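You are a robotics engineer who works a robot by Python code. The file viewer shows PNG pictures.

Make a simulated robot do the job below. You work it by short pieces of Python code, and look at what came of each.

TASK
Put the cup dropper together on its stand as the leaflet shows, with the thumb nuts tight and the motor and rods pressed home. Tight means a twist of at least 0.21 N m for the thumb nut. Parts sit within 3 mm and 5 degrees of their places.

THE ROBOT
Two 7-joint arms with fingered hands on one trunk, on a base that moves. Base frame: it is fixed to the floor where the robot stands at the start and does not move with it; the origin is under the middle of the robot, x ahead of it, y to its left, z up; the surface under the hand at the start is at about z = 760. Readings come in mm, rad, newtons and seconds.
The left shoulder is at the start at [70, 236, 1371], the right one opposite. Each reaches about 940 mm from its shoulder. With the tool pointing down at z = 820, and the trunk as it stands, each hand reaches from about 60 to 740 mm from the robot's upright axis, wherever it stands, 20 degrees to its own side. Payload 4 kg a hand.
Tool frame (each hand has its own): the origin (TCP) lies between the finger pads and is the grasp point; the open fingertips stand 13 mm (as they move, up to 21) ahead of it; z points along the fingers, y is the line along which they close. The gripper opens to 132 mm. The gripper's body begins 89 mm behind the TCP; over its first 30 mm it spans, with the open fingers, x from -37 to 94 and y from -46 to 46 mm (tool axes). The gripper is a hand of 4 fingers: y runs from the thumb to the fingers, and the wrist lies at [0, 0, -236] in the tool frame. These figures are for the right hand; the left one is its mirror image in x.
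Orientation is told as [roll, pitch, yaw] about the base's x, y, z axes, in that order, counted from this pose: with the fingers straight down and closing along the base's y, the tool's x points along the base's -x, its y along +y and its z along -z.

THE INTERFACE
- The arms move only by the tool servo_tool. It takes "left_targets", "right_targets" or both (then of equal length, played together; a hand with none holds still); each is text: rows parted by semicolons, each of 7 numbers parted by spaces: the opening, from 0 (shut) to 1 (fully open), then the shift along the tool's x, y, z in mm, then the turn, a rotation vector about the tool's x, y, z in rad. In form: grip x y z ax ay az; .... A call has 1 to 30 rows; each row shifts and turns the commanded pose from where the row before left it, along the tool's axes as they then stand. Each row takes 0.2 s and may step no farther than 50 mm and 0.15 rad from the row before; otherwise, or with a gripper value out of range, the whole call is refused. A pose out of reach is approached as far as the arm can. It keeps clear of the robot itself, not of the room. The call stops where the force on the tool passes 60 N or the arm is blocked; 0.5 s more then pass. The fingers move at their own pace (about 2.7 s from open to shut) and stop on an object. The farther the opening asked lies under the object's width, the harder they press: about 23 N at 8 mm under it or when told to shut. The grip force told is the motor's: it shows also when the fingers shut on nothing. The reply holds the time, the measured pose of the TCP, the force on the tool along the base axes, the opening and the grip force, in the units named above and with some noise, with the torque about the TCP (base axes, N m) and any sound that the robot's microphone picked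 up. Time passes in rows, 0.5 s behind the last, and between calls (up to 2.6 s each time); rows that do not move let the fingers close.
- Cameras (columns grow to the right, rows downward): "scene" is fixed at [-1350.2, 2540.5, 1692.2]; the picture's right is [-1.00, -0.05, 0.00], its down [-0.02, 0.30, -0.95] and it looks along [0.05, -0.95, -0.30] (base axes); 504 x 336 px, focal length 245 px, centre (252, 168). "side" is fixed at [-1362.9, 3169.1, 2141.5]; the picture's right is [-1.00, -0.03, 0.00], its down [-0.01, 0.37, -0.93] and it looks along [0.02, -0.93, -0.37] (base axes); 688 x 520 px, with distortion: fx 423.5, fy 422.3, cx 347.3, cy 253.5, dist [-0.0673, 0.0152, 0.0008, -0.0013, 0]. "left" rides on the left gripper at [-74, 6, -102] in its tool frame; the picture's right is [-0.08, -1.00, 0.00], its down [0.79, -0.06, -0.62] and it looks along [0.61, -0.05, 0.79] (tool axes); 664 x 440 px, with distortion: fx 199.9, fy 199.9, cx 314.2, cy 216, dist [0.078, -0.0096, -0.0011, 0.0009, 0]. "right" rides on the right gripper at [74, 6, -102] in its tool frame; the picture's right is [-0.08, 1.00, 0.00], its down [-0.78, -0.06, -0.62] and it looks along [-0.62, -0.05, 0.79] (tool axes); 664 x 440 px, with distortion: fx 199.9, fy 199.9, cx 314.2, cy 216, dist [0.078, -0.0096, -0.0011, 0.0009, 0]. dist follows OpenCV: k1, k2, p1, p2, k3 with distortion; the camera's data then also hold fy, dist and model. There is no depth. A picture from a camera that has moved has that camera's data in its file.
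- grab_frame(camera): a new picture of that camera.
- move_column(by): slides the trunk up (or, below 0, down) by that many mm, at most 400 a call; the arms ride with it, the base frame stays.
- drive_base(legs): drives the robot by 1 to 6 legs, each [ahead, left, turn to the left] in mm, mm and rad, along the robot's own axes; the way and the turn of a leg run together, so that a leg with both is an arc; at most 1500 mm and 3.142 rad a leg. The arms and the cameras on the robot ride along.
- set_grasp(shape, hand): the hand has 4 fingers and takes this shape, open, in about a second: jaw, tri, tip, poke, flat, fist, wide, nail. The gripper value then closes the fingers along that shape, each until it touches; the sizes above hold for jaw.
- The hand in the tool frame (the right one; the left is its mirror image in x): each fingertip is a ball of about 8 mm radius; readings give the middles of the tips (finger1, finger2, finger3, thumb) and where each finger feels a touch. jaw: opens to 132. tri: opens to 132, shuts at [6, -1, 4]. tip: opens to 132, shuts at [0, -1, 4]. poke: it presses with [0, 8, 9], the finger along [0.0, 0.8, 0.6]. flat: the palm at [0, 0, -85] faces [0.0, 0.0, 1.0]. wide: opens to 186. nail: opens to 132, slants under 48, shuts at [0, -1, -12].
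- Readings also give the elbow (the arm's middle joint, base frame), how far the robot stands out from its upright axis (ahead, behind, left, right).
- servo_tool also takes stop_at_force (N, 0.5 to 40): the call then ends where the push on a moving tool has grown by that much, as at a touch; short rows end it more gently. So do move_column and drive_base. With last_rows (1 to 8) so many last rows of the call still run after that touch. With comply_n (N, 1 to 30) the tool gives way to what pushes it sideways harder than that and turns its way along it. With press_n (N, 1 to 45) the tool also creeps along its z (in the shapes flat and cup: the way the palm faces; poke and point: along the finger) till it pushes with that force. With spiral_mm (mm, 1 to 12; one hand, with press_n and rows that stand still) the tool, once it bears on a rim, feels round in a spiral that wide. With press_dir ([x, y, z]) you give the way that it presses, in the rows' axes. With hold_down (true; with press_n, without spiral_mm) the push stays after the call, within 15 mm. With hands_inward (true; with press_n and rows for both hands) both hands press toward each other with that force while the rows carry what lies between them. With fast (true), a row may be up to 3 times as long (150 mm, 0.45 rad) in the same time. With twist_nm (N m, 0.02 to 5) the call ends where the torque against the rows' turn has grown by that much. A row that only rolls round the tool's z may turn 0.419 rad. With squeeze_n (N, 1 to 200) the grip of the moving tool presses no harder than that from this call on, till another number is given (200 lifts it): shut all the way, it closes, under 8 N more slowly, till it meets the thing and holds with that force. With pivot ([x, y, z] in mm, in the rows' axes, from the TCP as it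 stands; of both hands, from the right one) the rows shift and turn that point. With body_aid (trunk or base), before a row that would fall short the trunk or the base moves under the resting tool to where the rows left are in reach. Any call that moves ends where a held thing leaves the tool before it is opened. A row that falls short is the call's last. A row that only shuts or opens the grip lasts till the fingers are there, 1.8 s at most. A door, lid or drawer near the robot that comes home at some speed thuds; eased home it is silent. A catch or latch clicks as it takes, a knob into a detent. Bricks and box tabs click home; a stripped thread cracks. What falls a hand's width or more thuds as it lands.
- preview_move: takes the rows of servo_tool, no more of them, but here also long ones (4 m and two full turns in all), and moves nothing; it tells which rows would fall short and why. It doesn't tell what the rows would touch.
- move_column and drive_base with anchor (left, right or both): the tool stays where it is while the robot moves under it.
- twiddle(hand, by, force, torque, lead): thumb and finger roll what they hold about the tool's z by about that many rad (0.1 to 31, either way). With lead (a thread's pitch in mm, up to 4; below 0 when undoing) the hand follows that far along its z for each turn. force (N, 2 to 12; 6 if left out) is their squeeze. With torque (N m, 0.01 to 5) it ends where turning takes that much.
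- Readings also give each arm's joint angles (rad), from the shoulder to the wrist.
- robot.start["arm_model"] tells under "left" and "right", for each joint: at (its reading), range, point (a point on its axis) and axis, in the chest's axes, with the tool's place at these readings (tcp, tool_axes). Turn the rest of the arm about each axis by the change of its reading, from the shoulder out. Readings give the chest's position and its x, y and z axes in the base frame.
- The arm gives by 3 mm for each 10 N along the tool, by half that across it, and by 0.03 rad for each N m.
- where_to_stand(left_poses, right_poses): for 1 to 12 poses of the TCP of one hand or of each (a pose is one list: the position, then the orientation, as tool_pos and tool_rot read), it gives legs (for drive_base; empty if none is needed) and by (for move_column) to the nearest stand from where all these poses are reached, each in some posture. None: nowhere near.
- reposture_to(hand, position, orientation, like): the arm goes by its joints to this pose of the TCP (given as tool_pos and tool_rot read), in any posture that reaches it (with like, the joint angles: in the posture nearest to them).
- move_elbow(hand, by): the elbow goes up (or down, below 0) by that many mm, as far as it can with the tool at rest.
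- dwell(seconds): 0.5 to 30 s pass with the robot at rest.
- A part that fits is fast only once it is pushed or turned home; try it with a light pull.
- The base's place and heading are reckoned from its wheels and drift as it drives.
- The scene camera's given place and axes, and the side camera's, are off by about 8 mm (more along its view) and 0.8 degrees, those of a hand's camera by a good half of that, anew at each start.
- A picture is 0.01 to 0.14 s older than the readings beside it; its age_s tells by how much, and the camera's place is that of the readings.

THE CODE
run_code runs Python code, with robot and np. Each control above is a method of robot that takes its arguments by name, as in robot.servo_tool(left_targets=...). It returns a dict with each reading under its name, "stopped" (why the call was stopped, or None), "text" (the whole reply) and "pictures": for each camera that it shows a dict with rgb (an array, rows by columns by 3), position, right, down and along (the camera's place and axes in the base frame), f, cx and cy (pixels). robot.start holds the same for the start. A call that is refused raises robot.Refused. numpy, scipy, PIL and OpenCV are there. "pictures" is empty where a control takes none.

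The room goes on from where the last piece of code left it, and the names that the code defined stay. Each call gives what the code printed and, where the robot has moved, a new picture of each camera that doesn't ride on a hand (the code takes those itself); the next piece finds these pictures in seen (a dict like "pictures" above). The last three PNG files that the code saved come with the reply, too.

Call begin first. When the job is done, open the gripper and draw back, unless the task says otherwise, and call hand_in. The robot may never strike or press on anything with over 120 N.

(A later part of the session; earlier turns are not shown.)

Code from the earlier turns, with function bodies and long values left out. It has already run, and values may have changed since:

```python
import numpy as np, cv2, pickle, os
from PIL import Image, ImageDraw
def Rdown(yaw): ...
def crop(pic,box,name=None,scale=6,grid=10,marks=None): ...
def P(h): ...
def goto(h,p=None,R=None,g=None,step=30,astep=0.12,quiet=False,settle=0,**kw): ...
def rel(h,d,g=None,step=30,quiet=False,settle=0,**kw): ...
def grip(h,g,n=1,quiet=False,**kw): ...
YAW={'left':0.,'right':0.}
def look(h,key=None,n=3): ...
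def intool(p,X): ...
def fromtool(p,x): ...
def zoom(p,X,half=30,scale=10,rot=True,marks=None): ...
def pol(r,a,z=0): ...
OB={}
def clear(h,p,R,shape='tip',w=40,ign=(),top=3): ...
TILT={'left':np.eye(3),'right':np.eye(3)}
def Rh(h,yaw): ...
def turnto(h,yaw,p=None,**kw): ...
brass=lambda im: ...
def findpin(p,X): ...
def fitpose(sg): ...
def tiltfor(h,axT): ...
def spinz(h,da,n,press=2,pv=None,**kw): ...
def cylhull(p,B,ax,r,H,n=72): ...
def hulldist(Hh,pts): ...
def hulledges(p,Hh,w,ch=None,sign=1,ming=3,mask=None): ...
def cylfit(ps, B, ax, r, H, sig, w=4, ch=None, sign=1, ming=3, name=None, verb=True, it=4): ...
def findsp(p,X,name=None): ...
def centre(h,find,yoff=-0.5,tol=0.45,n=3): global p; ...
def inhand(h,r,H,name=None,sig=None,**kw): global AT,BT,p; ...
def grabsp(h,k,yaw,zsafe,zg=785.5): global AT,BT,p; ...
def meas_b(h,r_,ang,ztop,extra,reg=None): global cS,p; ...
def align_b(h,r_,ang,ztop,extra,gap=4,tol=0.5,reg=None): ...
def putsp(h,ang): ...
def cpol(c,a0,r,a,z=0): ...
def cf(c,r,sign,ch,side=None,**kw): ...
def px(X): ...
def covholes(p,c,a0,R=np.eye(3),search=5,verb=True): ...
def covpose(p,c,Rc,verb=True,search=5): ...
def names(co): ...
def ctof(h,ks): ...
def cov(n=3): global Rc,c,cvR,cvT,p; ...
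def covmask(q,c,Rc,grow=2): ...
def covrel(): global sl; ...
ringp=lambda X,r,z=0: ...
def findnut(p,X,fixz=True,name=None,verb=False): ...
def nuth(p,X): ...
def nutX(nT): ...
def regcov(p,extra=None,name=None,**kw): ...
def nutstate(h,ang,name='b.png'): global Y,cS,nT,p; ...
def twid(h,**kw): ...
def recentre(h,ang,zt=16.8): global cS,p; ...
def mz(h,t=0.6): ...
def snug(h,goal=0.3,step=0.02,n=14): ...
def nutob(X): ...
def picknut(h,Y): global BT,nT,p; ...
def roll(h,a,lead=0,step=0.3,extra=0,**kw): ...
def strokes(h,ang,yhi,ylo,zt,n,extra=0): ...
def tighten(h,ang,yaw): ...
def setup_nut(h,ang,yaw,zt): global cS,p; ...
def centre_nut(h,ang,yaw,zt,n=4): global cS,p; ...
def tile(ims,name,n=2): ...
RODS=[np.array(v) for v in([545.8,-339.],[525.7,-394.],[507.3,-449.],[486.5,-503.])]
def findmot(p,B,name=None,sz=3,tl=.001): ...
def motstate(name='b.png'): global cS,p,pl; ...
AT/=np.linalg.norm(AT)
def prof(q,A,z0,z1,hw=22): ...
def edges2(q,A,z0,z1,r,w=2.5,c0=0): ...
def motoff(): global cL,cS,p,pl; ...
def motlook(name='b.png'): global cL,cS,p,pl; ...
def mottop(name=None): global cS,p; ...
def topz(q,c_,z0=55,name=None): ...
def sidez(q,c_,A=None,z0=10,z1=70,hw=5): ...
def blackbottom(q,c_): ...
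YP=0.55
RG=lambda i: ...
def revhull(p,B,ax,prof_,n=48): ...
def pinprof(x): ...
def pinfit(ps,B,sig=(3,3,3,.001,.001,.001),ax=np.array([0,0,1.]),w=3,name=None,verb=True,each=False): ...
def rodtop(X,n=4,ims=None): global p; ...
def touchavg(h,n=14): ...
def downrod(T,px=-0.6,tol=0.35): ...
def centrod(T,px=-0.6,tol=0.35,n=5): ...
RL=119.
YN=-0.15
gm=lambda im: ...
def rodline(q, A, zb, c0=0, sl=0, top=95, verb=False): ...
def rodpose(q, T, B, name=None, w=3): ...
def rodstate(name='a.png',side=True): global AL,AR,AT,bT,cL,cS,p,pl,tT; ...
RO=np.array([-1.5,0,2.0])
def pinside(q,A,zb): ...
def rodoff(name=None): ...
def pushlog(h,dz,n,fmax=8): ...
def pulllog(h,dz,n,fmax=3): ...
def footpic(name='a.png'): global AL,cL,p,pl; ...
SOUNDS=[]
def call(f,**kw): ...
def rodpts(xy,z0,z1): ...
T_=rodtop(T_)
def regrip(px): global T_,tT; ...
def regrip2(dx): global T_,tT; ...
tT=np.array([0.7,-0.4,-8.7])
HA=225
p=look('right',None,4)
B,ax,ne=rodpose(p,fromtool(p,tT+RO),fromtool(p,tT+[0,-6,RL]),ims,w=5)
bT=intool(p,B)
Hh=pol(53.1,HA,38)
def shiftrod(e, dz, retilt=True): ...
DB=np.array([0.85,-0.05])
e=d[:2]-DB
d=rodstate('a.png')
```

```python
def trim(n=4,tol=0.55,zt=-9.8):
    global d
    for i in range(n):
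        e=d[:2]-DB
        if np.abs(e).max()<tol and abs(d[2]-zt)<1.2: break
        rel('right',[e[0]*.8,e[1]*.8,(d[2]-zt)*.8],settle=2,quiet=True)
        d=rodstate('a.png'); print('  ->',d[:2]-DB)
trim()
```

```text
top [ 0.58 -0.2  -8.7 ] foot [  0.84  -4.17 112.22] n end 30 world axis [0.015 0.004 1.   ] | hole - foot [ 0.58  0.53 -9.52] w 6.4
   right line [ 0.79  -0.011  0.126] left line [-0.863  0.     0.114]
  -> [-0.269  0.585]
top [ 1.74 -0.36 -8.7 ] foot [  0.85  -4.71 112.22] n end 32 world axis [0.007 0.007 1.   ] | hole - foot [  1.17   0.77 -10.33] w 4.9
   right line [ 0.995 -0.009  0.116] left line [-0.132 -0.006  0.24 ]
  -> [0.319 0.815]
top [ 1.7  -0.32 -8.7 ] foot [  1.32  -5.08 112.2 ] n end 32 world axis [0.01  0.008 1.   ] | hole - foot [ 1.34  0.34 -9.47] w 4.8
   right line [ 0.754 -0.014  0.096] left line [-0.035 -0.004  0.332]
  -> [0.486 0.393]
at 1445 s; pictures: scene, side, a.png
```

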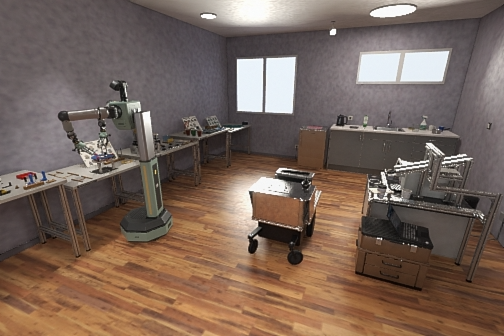

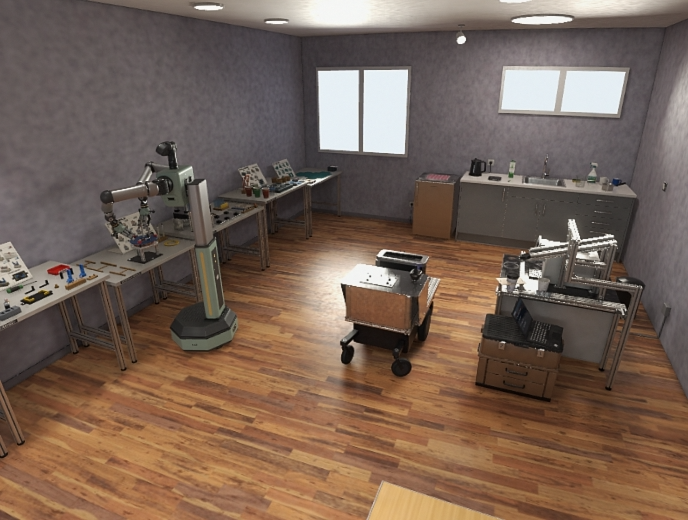

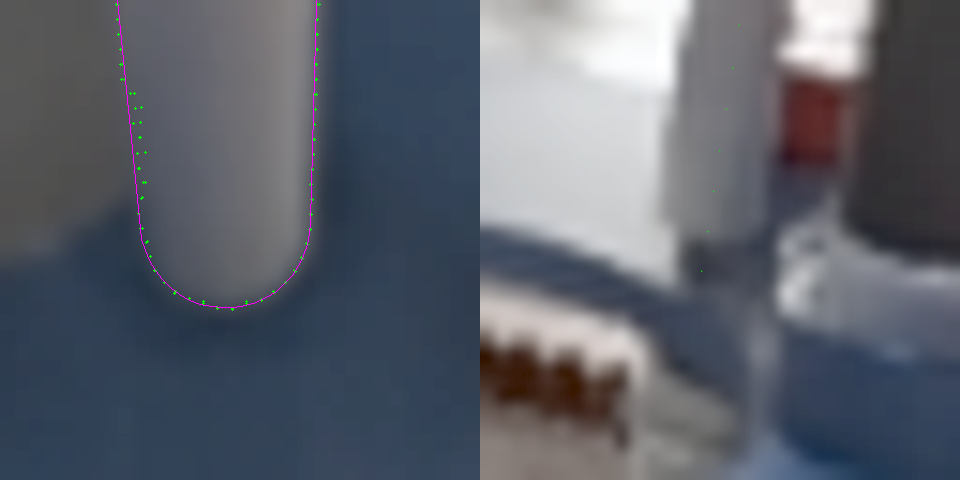

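```python
r=pushlog('right',-1.3,9,2.5); footpic()
```

```text
0 [ 389.   -72.5 1052. ] [0.07, 0.1, 0.05] w 4.8 None None
1 [ 390.5  -73.3 1049. ] [-0.01, 0.13, -0.93] w 4.8 None None
2 [ 390.4  -72.1 1049.2] [0.85, -0.19, -0.58] w 4.8 None None
3 [ 390.3  -72.9 1047.5] [-0.42, -0.2, -0.24] w 4.8 None None
4 [ 390.8  -71.7 1046.1] [0.18, 0.38, -0.43] w 4.8 None None
5 [ 390.9  -71.2 1045.7] [-0.03, 0.19, 0.61] w 4.9 None None
*** HEARD snap at 1450.6
6 [ 390.9  -72.7 1044.6] [-1.25, -0.22, 3.07] w 5.3 snap None
at 1451 s; pictures: scene, side, a.png
```

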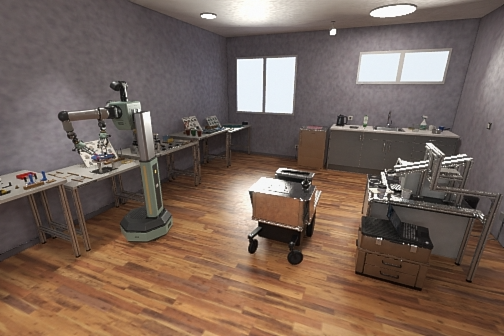

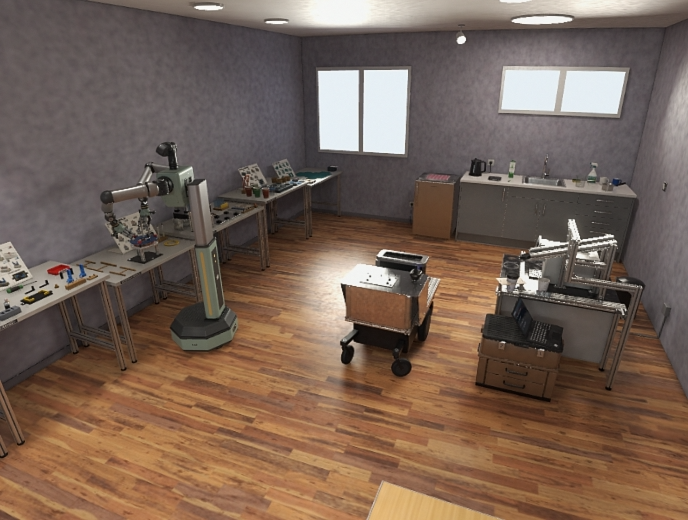

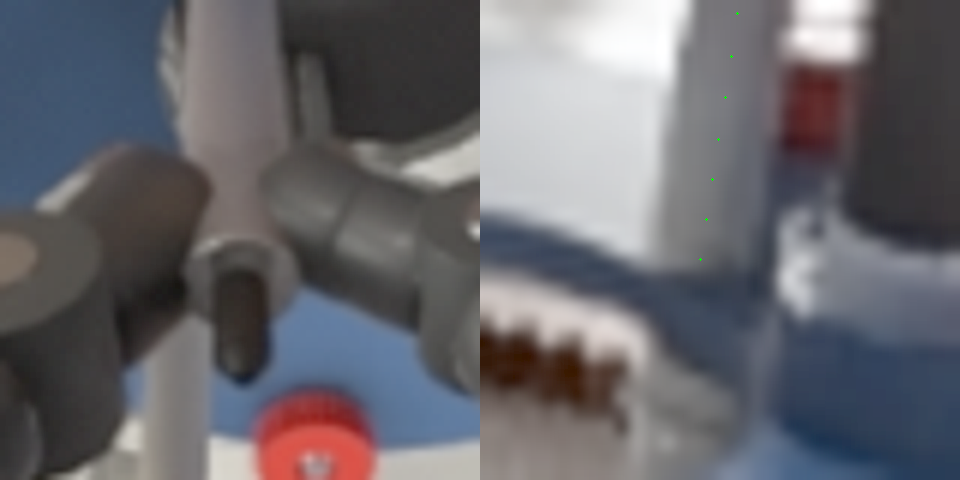

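```python
r=grip('right',26/132,3)
r=rel('right',[0,0,60],step=8,stop_at_force=3,settle=1); print(r['stopped'],SOUNDS)
OB['rod1']=rodpts(pol(53.1,225,0)[:2],932,1066)
for z in (1020,944,900):
    print(z,clear('right',[*RODS[2],z],Rdown(YP),'tip',26,ign=('rod2',)))
p=look('right',None,3); Image.fromarray(gm(crop(p,[100,0,560,440],scale=2,grid=0))[::-1,::-1]).save('a.png')
```

```text
r t=1453 pos [ 391.   -72.6 1044.5] rpy [ 0.028 -0.002 -0.147] F [ 0.3 -0.1  0.9] M [0.02 0.   0.02] w 25.3 ff 0.1  {'right_mean force': [-0.46, -0.33, 0.38]}
r t=1456 pos [ 390.5  -73.2 1105.3] rpy [ 0.028 -0.002 -0.147] F [ 0.4 -0.2  0. ] M [-0.02 -0.01  0.03] w 25.3 ff 0.2  
None [(1450.6, 'snap')]
1020 [(96.7, 'rod3'), (145.0, 'leaflet'), (208.5, 'cover')]
944 [(39.9, 'rod3'), (109.9, 'leaflet'), (144.5, 'rack')]
900 [(28.4, 'rod3'), (89.6, 'leaflet'), (100.5, 'rack')]
at 1456 s; pictures: scene, side, a.png
```

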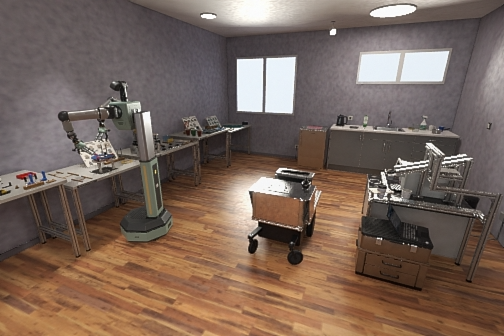

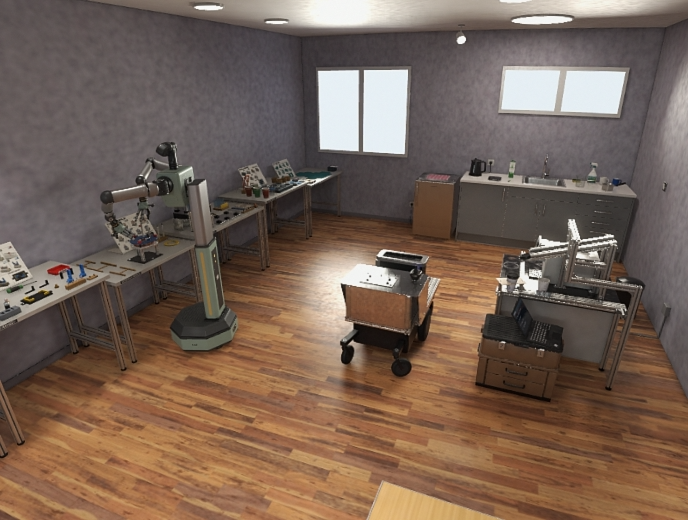

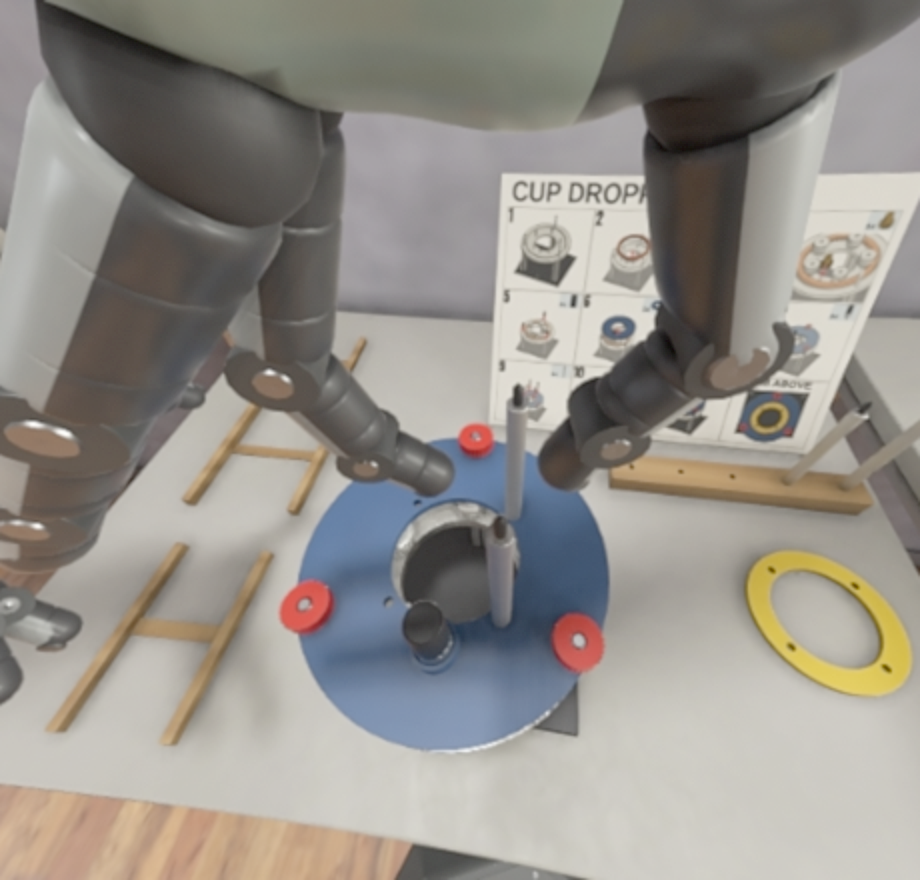

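```python
c_=clear('left',[480,165,1000],Rh('left',1.42),'tip',132); print(c_); assert c_[0][0]>25
goto('left',[480,165,1000],Rh('left',1.42),step=15,settle=1)
def gorod(i):
    global T_
    TILT['right']=np.eye(3)
    goto('right',[*P('right')[:2],1108],Rh('right',YAW['right']),quiet=True)
    turnto('right',YP,[*RODS[i],1108])
    goto('right',[*RODS[i],1020],Rh('right',YP),quiet=True); goto('right',[*RODS[i],944],Rh('right',YP),step=15,settle=2)
    ims=[0]; T_=rodtop(np.array([*RODS[i],906.5]),ims=ims); print(T_,intool(p,T_)); tile(ims[1:]+[gm(zoom(p,T_,40,6))[::-1,::-1]],'a.png')
gorod(2)
```

```text
[(111.3, 'n2'), (120.4, 'stud1'), (124.0, 'cover')]
l t=1458 pos [478.7 166.  999.7] rpy [0.   0.48 1.42] F [ 1.   0.1 -0.3] M [-0.01  0.    0.02] w 131.8 ff 0.1  
r t=1462 pos [ 507.4 -450.3 1107.6] rpy [0.001 0.001 0.545] F [ 0.5 -0.7 -0.1] M [ 0.   -0.01  0.01] w 25.3 ff 0.2  
r t=1466 pos [ 507.3 -447.3  943.7] rpy [-0.002  0.003  0.552] F [ 0.5 -0.2 -1. ] M [ 0.03 -0.01  0.05] w 25.3 ff 0.0  {'right_mean force': [0.04, 0.27, 0.03]}
[ 506.665 -447.332  906.5  ] [ 1.414  1.474 39.416]
at 1465 s; pictures: scene, side, a.png
```

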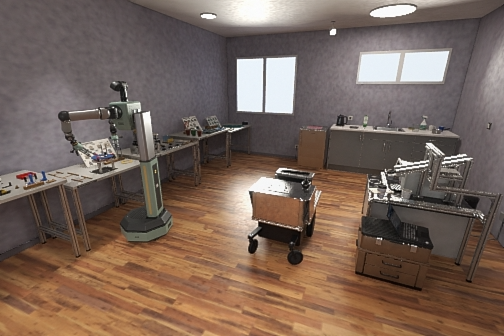

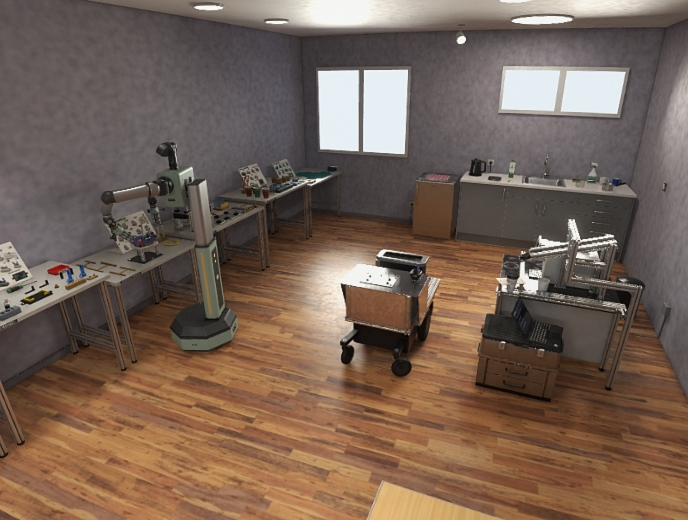

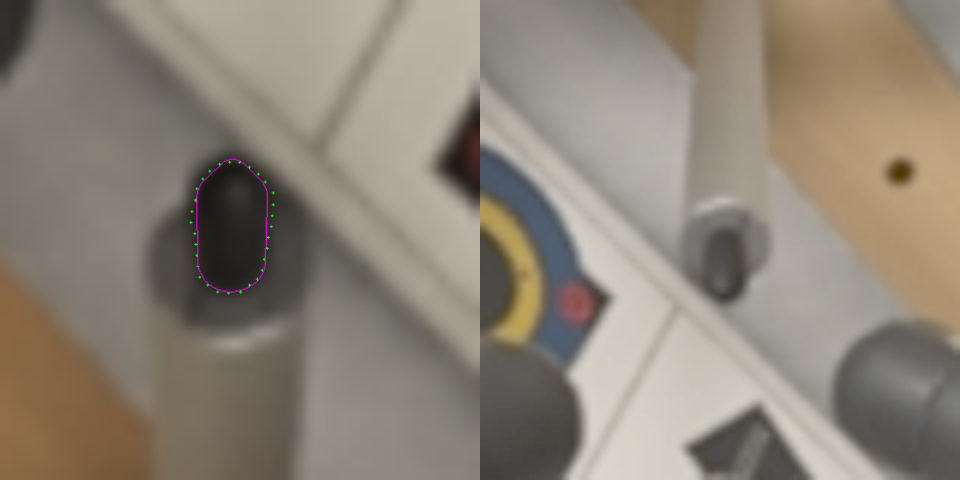

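```python
def pickrod():
    global T_,tT
    T_=downrod(T_,px=0.3,tol=0.6)
    rel('right',[0,0,-3.5],step=2,settle=1,quiet=True); T_=centrod(T_,0.2,0.5,3)
    grip('right',0,3,squeeze_n=5,quiet=True); mx=touchavg('right',10)
    T_=rodtop(T_); tT=intool(p,T_); print(tT)
    for k in range(4):
        if abs(mx)<0.3: break
        mx=regrip2(np.sign(mx)*max(0.7,min(abs(mx)/0.65,2)))
    z=(74-0.7)/(74-tT[0])*(102+tT[2])-102; tT=np.array([0.7,tT[1],z]); print('tT',tT,'mx',mx)
pickrod()
```

```text
shoulder in tool [ 0.67 -1.61 -4.16] TCP [ 505.4 -447.3  902.3]
shoulder in tool [-0.   -0.18 -4.49] TCP [ 505.7 -448.4  902. ]
shoulder in tool [-0.01  0.22 -7.99] TCP [ 506.2 -448.8  898.5]
touch finger [0.08 5.87 6.05] thumb [-0.97 -6.07  3.8 ] mean x -0.45 +- 0.12 tips [ -0.3  11.7   6.2   0.3 -12.8   3.2] w 5.6 5.6 ff 5.0
[-0.208 -0.072 -7.903]
touch finger [-0.29  5.9   5.22] thumb [-0.18 -6.12  3.99] mean x -0.24 +- 0.08 tips [  0.   11.9   4.8   0.1 -12.2   4.1] w 7.1 7.1 ff 5.5
[ 1.341  0.188 -8.492] at -8: 0.9584940659102301
tT [ 0.7    0.188 -7.667] mx -0.23500000000000001
at 1483 s; pictures: scene, side
```

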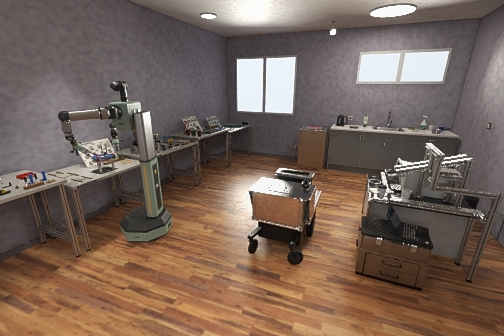

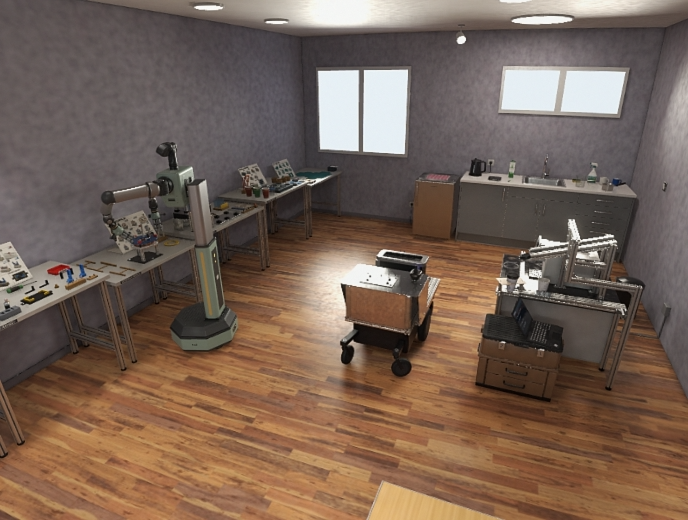

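```python
for a in (45,135):
    Hh=pol(53.1,a,38)
    for yw in (-0.5,-0.15,0.2,0.5): print(a,yw,clear('right',[Hh[0],Hh[1],1040],Rdown(yw),'tip',26))
def liftrod():
    global p,bT
    r=rel('right',[0,0,24],step=3,settle=1,quiet=True); print(r['stopped'])
    touchavg('right',4)
    r=rel('right',[0,0,60],step=8,settle=2)
    p=look('right',None,4); T=pinfit([p],fromtool(p,tT),(3,3,.01,.001,.001,.001),verb=False)[:3]; print(intool(p,T))
    ims=[0]; B,ax,ne=rodpose(p,fromtool(p,tT+RO),fromtool(p,tT+[0,-4,RL]),ims,w=5); bT=intool(p,B); print(bT,ne)
    tile(ims[1:]+[gm(zoom(p,fromtool(p,[0,0,20]),60,4))[::-1,::-1]],'a.png')
liftrod()
```

```text
45 -0.5 [(15.6, 'rod0'), (56.3, 'rod1'), (87.8, 'motor')]
45 -0.15 [(16.2, 'rod0'), (71.2, 'rod1'), (87.3, 'n3')]
45 0.2 [(27.2, 'rod0'), (66.6, 'rod1'), (83.7, 'n2')]
45 0.5 [(39.9, 'rod0'), (66.3, 'rod1'), (76.4, 'motor')]
135 -0.5 [(15.6, 'rod1'), (41.2, 'motor'), (69.0, 'rod0')]
135 -0.15 [(16.2, 'rod1'), (43.5, 'motor'), (54.4, 'rod0')]
135 0.2 [(27.2, 'rod1'), (44.4, 'rod0'), (46.9, 'motor')]
135 0.5 [(39.9, 'rod1'), (42.5, 'rod0'), (50.5, 'motor')]
None
touch finger [-0.1   6.2   5.18] thumb [ 0.05 -6.02  4.27] mean x -0.03 +- 0.07 tips [  0.   11.9   4.8   0.1 -12.2   4.1] w 7.0 7.0 ff 5.5
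r t=1488 pos [ 507.6 -446.6  982.3] rpy [-0.001  0.001  0.552] F [-0.5 -0.7 -0.4] M [0. 0. 0.] w 7.0 ff 5.7  {'right_touch': [None, [0.4, 5.8, 5.2], None, [0.4, -5.4, 3.8]], 'right_mean force': [-0.07, 0.12, -0.32]}
[ 1.028  0.387 -7.667]
[  0.093  -1.986 113.309] 32
at 1488 s; pictures: scene, side, a.png
```

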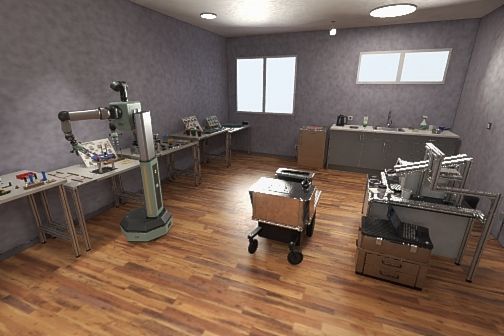

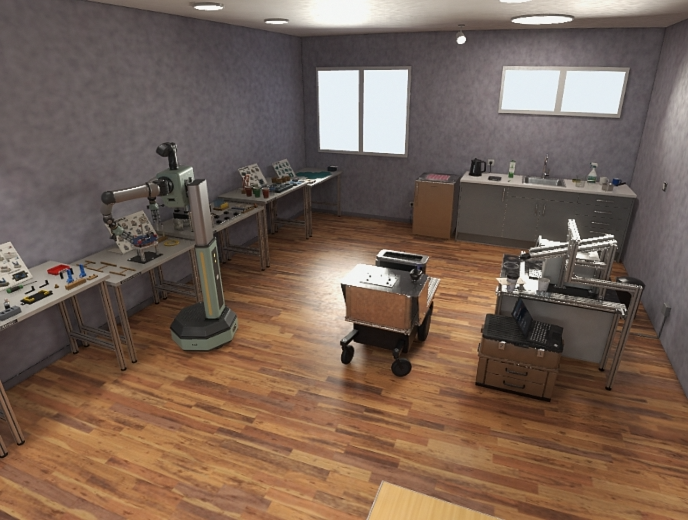

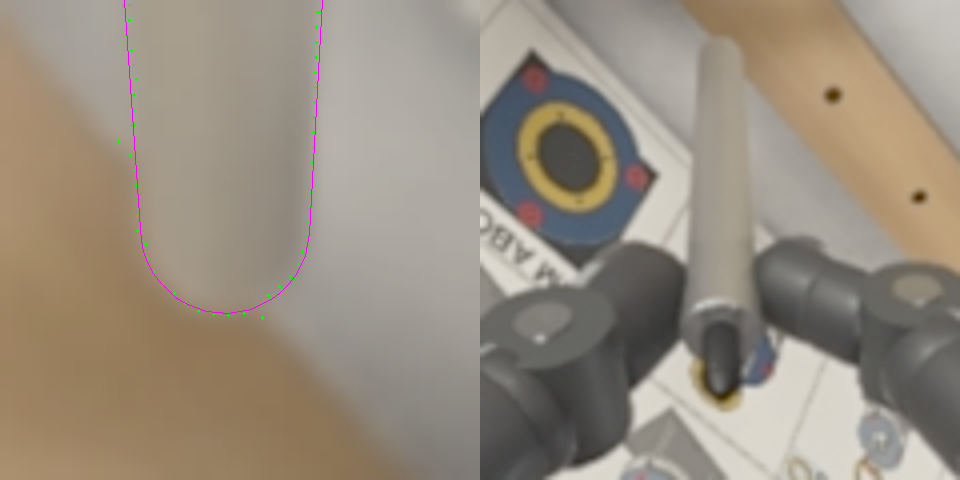

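```python
del OB['rod2']; HA=45; Hh=pol(53.1,HA,38); YN=0.25
goto('right',[*P('right')[:2],1105],Rh('right',YP),step=12,quiet=True)
turnto('right',YN,[530,-130,1105],step=12)
goto('right',[520,-55,1105],Rh('right',YN),step=10,quiet=True)
goto('right',[Hh[0],Hh[1],1100],Rh('right',YN),step=8,settle=2)
d=rodstate('a.png')
```

```text
r t=1497 pos [ 529.1 -129.9 1106.7] rpy [ 0.005 -0.001  0.259] F [ 0.1  0.  -0.6] M [0.04 0.   0.  ] w 7.0 ff 5.2  {'right_touch': [None, [-0.2, 5.5, 5.1], None, [-0.5, -5.9, 3.9]]}
r t=1501 pos [ 485.9  -29.7 1100.7] rpy [0.001 0.    0.251] F [-0.3 -1.1  0.9] M [ 0.   -0.02 -0.01] w 7.0 ff 5.0  {'right_touch': [None, [0.1, 5.9, 4.7], None, [0.4, -6.1, 4.6]], 'right_mean force': [-0.32, 0.11, -0.64]}
top [ 1.    0.42 -7.67] foot [  0.54  -2.9  113.28] n end 32 world axis [0.001 0.026 1.   ] | hole - foot [  0.33   2.3  -56.39] w 7.0
   right line [ 2.177 -0.024  0.022] left line [ 0.343 -0.003  0.139]
at 1501 s; pictures: scene, side, a.png
```

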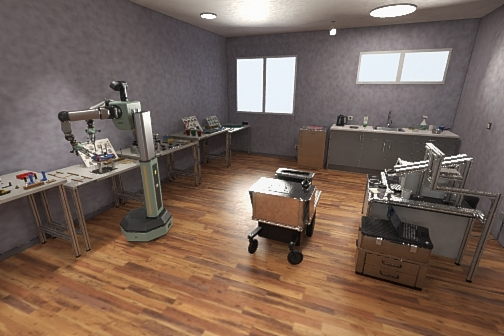

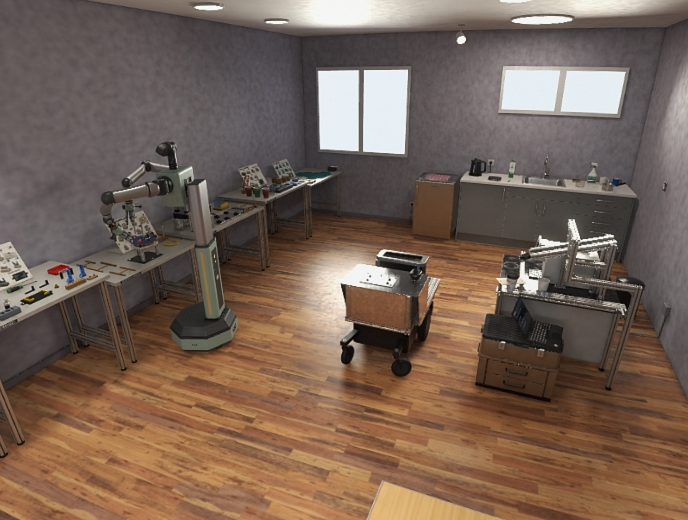

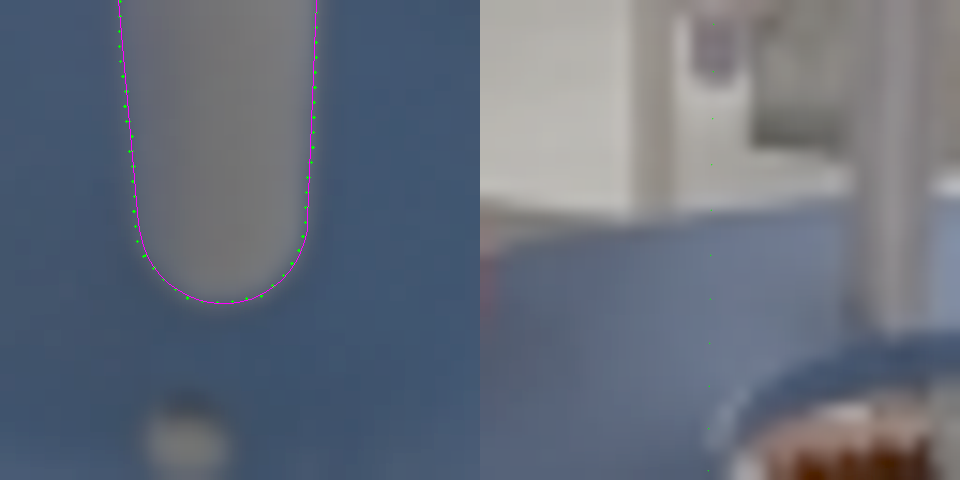

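```python
shiftrod(d[:2]-np.array([0.3,0]),-8)
d,e=rodoff('a.png')
```

```text
tilt [-0.028  0.     0.   ] [0. 0. 1.]
top [ 1.02  0.34 -7.67] foot [  0.48  -2.98 113.28] n end 32 world axis [0.004 0.011 1.   ] | hole - foot [ -0.88   1.47 -48.25] w 7.0
   right line [ 1.641 -0.009  0.004] left line [-1.658  0.002  0.695]
   pin: left 2.6 14.2 right 1.69 -> move [2.67 2.22] | bias of right fit [-3.55 -0.75]
at 1502 s; pictures: scene, side, a.png
```

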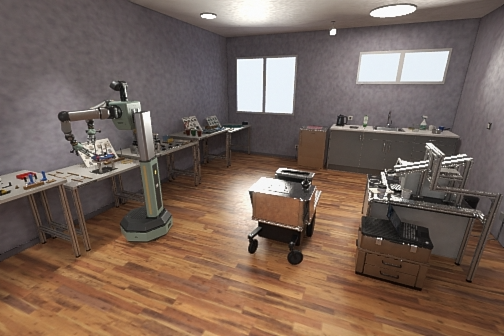

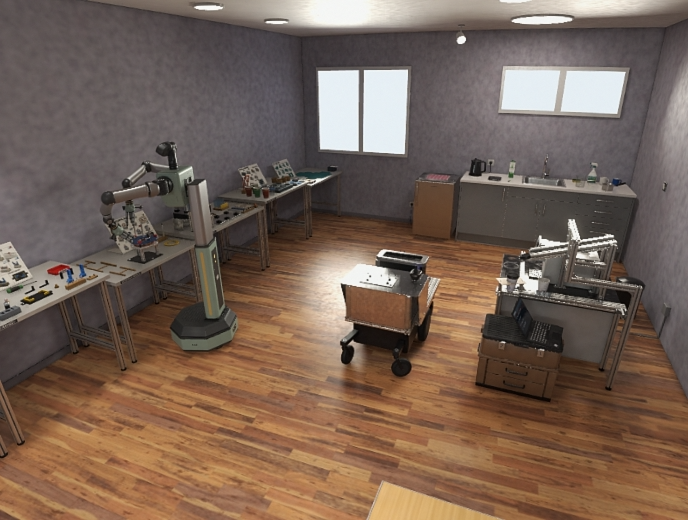

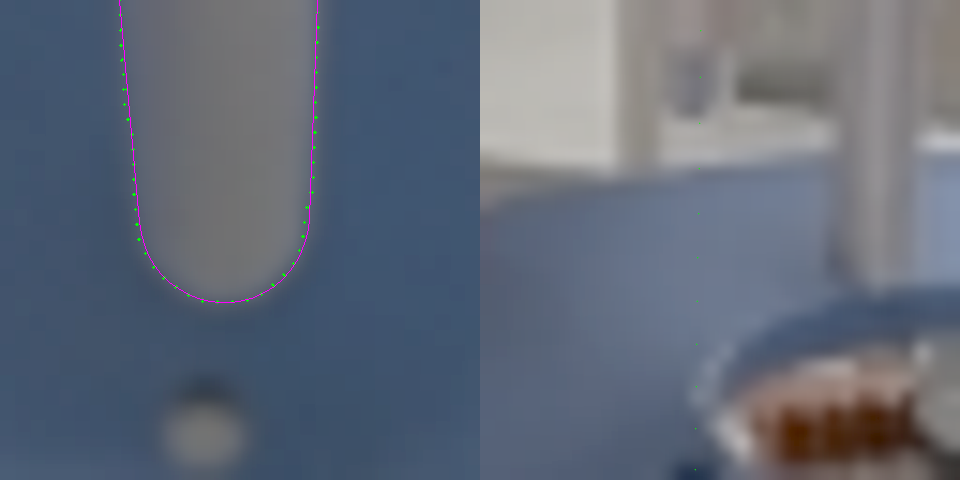

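```python
DB=np.array([0.25,-0.05])
e=d[:2]-DB; rel('right',[e[0],e[1],d[2]+13.5],step=5,settle=2,quiet=True)
d=rodstate('a.png'); print(d[:2]-DB)
```

```text
top [ 1.1   0.28 -7.67] foot [  0.86  -3.02 113.28] n end 32 world axis [0.007 0.003 1.   ] | hole - foot [  1.53  -1.98 -13.53] w 7.0
   right line [-2.223 -0.003  0.09 ] left line [1.208 0.002 0.116]
[ 1.276 -1.933]
at 1504 s; pictures: scene, side, a.png
```

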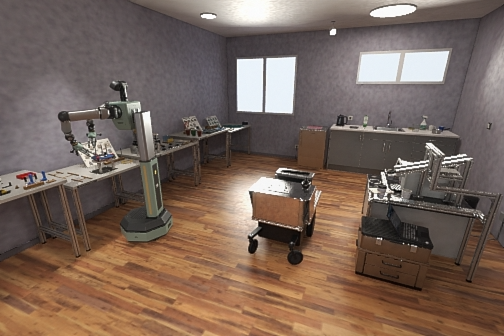

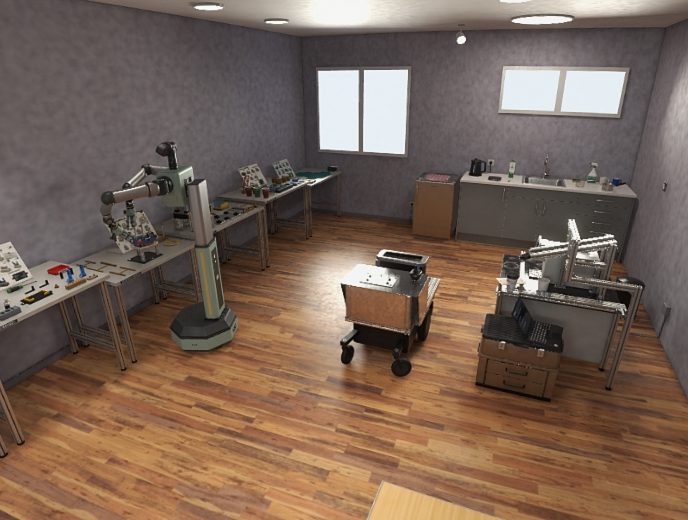

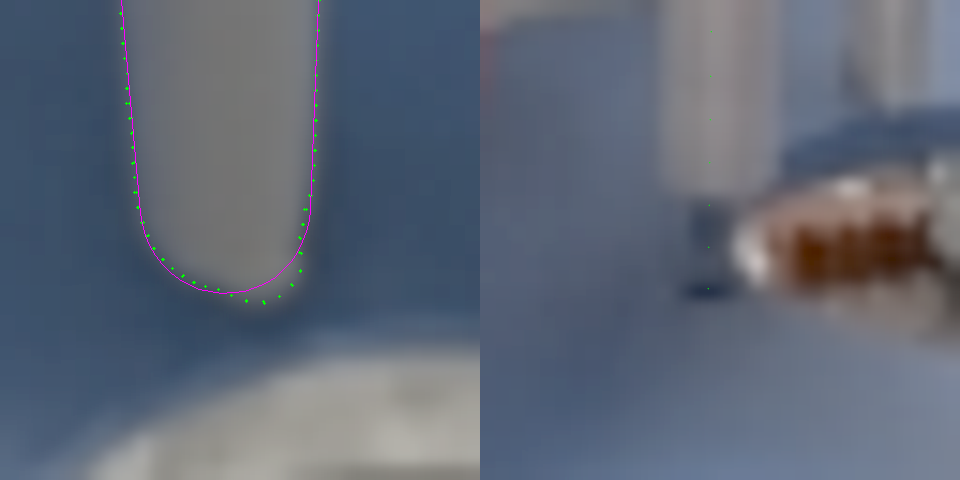

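```python
trim(zt=-11.5)
```

```text
top [ 1.1   0.28 -7.67] foot [  1.61  -2.94 113.27] n end 32 world axis [0.014 0.004 1.   ] | hole - foot [  0.83  -0.71 -11.46] w 7.0
   right line [-0.823 -0.003  0.068] left line [-0.435  0.004  0.459]
  -> [ 0.576 -0.657]
top [ 1.03  0.29 -7.67] foot [  1.67  -2.96 113.27] n end 32 world axis [0.017 0.006 1.   ] | hole - foot [  0.51   0.21 -11.52] w 7.0
   right line [ 0.117 -0.003  0.041] left line [-0.519  0.009  0.154]
  -> [0.262 0.26 ]
at 1505 s; pictures: scene, side, a.png
```

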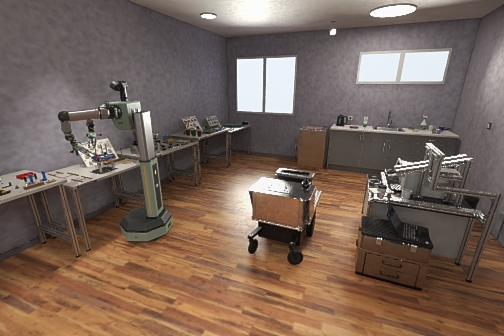

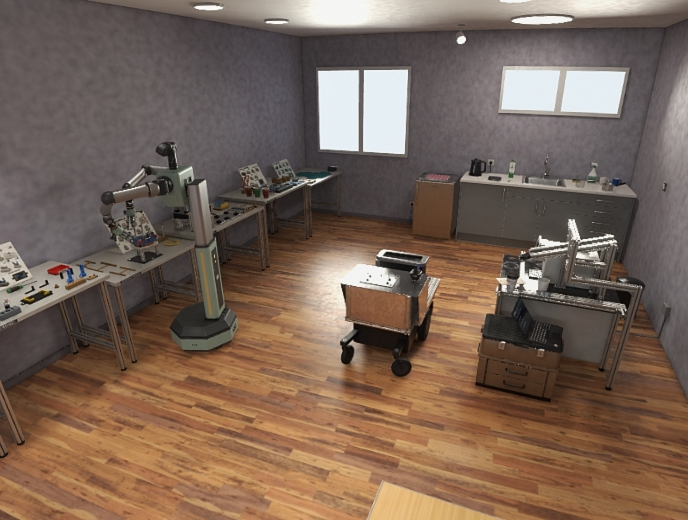

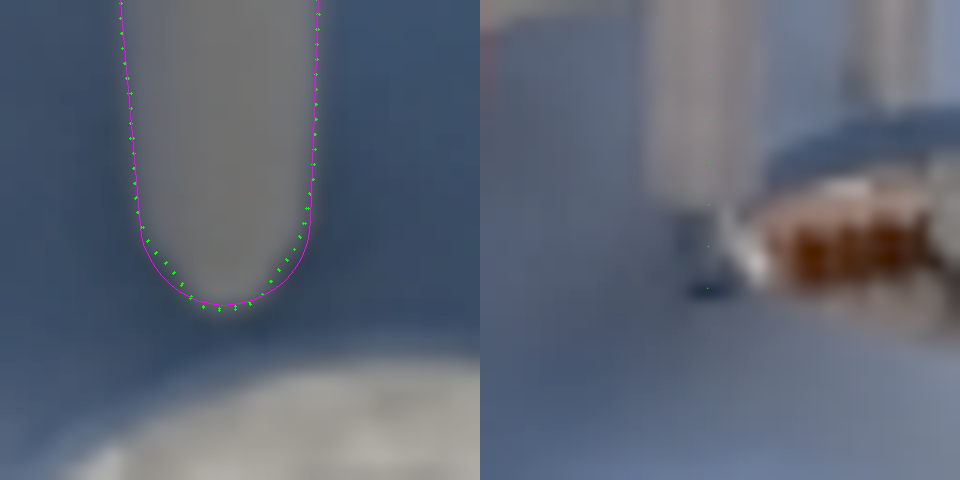

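```python
rel('right',[-0.35,0,-2.5],settle=2,quiet=True); d=rodstate('b.png')
r=pushlog('right',-1.3,10,2.5); footpic()
```

```text
top [ 1.08  0.28 -7.67] foot [  0.53  -2.95 113.29] n end 32 world axis [0.007 0.003 1.   ] | hole - foot [-0.08  0.02 -8.52] w 7.0
   right line [ 0.133 -0.003  0.004] left line [0.221 0.    0.086]
0 [ 487.2  -29.  1050.9] [-0.37, -0.2, -0.45] w 7.0 None None
1 [ 487.4  -29.1 1050. ] [-0.22, 0.04, -0.65] w 5.2 None None
2 [ 486.3  -28.6 1048.1] [0.0, 0.25, 0.05] w 4.8 None None
3 [ 487.   -29.6 1048.1] [0.24, 0.02, -0.24] w 4.8 None None
4 [ 486.6  -30.7 1046.9] [0.19, 0.28, -0.57] w 4.7 None None
5 [ 486.5  -28.7 1045.2] [-0.01, 0.16, 0.67] w 4.8 None None
*** HEARD snap at 1511.1
6 [ 486.7  -29.8 1044. ] [0.81, 0.61, 3.07] w 4.9 snap None
at 1511 s; pictures: scene, side, b.png, a.png
```

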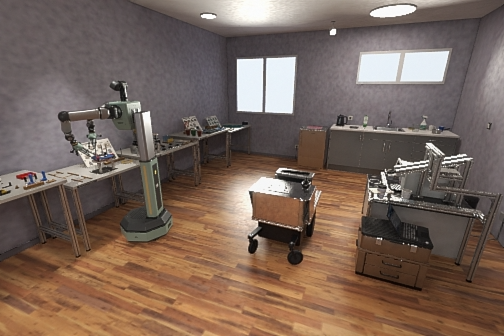

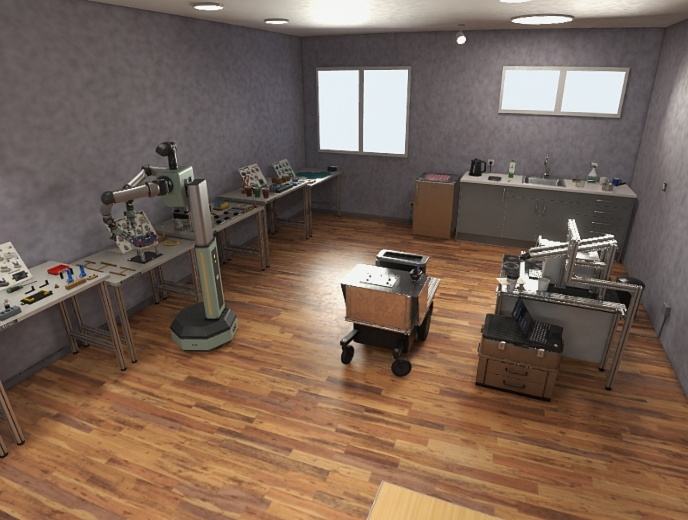

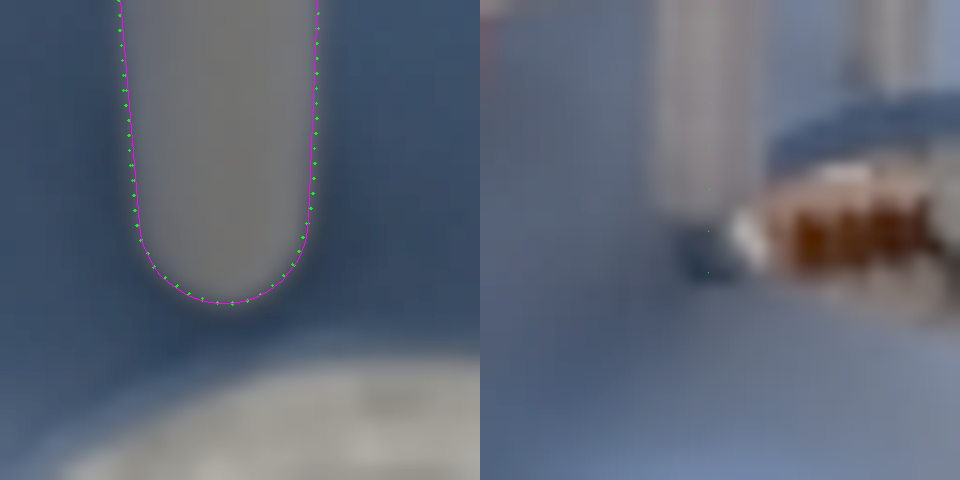

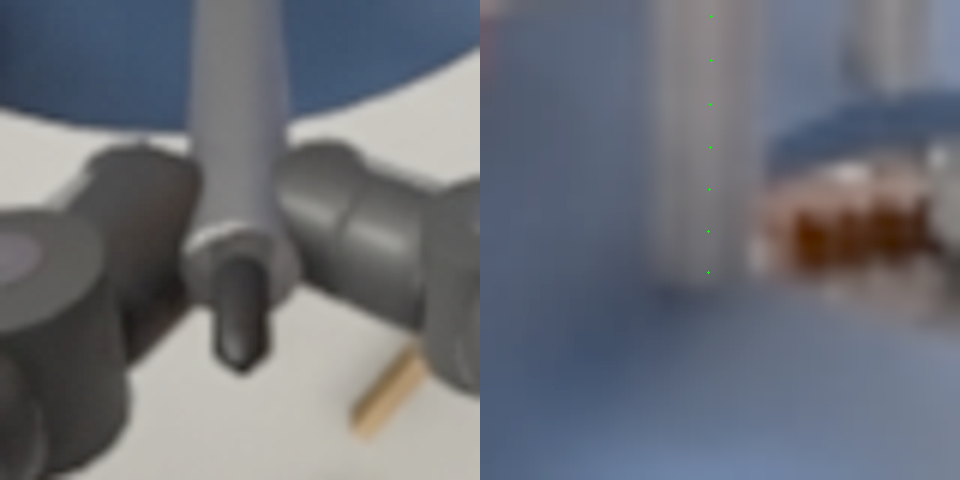

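```python
r=grip('right',26/132,3)
r=rel('right',[0,0,62],step=8,stop_at_force=3,settle=1); print(r['stopped'],SOUNDS)
OB['rod2']=rodpts(pol(53.1,45,0)[:2],932,1066)
cs=[clear('right',[*RODS[3],z],Rdown(YP),'tip',26,ign=('rod3',)) for z in (1020,944,897)]; print(cs)
assert not r['stopped'] and min(c[0][0] for c in cs)>20
gorod(3)
```

```text
r t=1513 pos [ 486.3  -31.1 1044.1] rpy [ 0.027 -0.004  0.25 ] F [ 1.  -0.1 -0.1] M [ 0.01 -0.02  0.01] w 27.5 ff 0.1  {'right_mean force': [0.06, 0.24, 0.95]}
r t=1516 pos [ 486.8  -30.  1105.5] rpy [ 0.027 -0.004  0.25 ] F [-1.1 -0.8 -0.3] M [-0.01  0.01 -0.02] w 27.5 ff 0.1  
None [(1450.6, 'snap'), (1511.1, 'snap')]
[[(147.0, 'leaflet'), (194.6, 'tableR'), (220.5, 'rack')], [(112.2, 'leaflet'), (129.4, 'tableR'), (144.5, 'rack')], [(90.9, 'leaflet'), (96.5, 'tableR'), (97.5, 'rack')]]
r t=1521 pos [ 485.9 -501.8 1109.1] rpy [-0.001  0.003  0.545] F [ 0.7  0.2 -0.2] M [ 0.01  0.   -0.03] w 27.5 ff 0.1  
r t=1524 pos [ 487.8 -500.9  943. ] rpy [0.002 0.    0.554] F [-0.2 -0.1  0.2] M [ 0.01 -0.01  0.  ] w 27.5 ff 0.0  {'right_mean force': [0.13, -0.14, -0.51]}
[ 484.382 -503.605  906.5  ] [ 1.917  0.215 36.078]
at 1524 s; pictures: scene, side, a.png
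```

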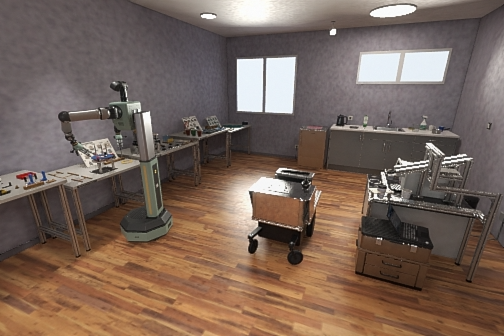

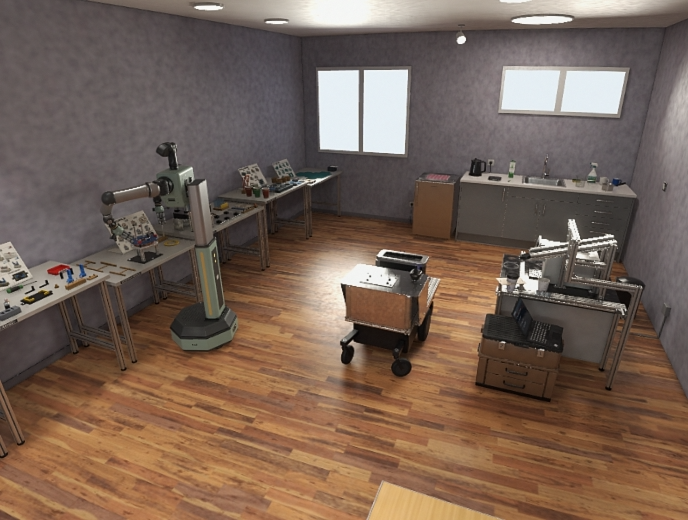

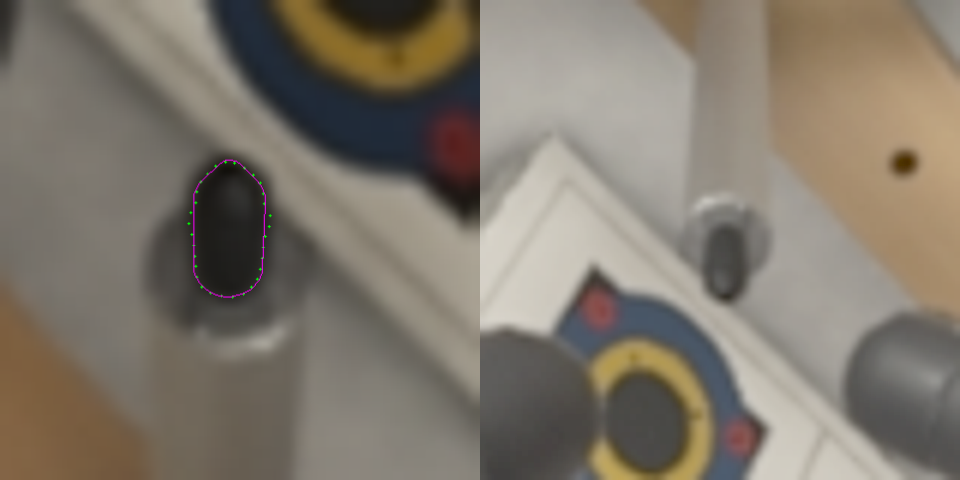

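```python
pickrod()
```

```text
shoulder in tool [ 0.63 -0.28 -3.93] TCP [ 485.2 -502.6  902.6]
shoulder in tool [ 1.09 -0.54 -7.26] TCP [ 485.9 -502.8  899.2]
shoulder in tool [-0.22 -0.32 -7.28] TCP [ 485.6 -503.   899.2]
touch finger [0.19 5.78 4.92] thumb [-1.22 -6.22  2.81] mean x -0.52 +- 0.10 tips [  0.1  11.4   4.7   0.3 -14.2   3.4] w 9.5 9.5 ff 5.0
[-0.287 -0.33  -7.381]
touch finger [0.14 6.08 4.97] thumb [-0.9  -5.93  4.06] mean x -0.38 +- 0.11 tips [ -0.8  10.8   4.6  -0.1 -13.2   3.7] w 7.0 7.0 ff 4.8
[ 0.86  -0.29  -7.412] at -8: 1.3148617289690776
touch finger [-0.02  6.05  4.85] thumb [-0.01 -5.96  4.04] mean x -0.01 +- 0.06 tips [ -0.5  10.6   6.   -0.2 -12.9   3.9] w 6.9 6.9 ff 5.2
[ 0.702 -0.175 -7.714] at -8: 0.924616799512691
tT [ 0.7   -0.175 -7.711] mx -0.014999999999999996
at 1548 s; pictures: scene, side
```

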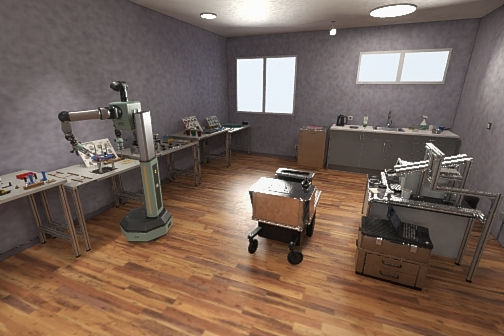

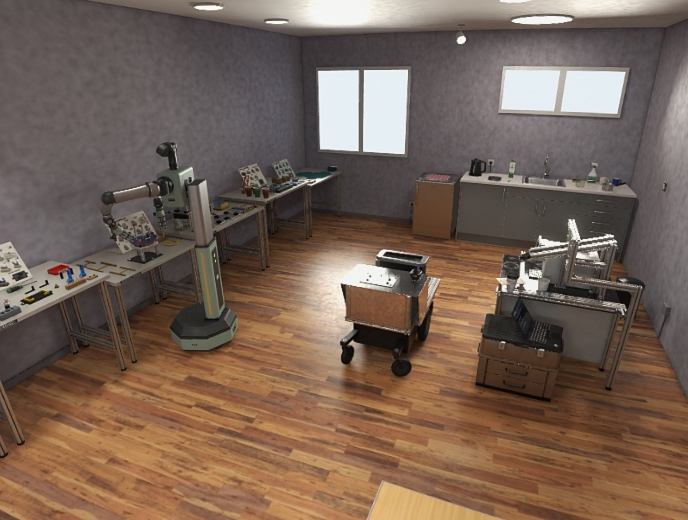

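```python
liftrod()
```

```text
None
touch finger [0.15 6.15 5.25] thumb [ 0.18 -6.05  3.72] mean x 0.16 +- 0.04 tips [  0.5  12.6   6.4  -0.5 -12.9   3.5] w 6.8 6.8 ff 5.4
r t=1553 pos [ 485.8 -501.6  984.7] rpy [ 0.001 -0.001  0.554] F [ 0.1 -0.2 -0.7] M [-0.02  0.    0.01] w 6.8 ff 4.4  {'right_touch': [None, [-0.1, 5.6, 5.3], None, [0.7, -6.4, 4.8]], 'right_mean force': [-0.01, -0.13, -0.22]}
[ 0.952  0.773 -7.71 ]
[  0.202  -5.56  113.163] 25
at 1553 s; pictures: scene, side, a.png
```

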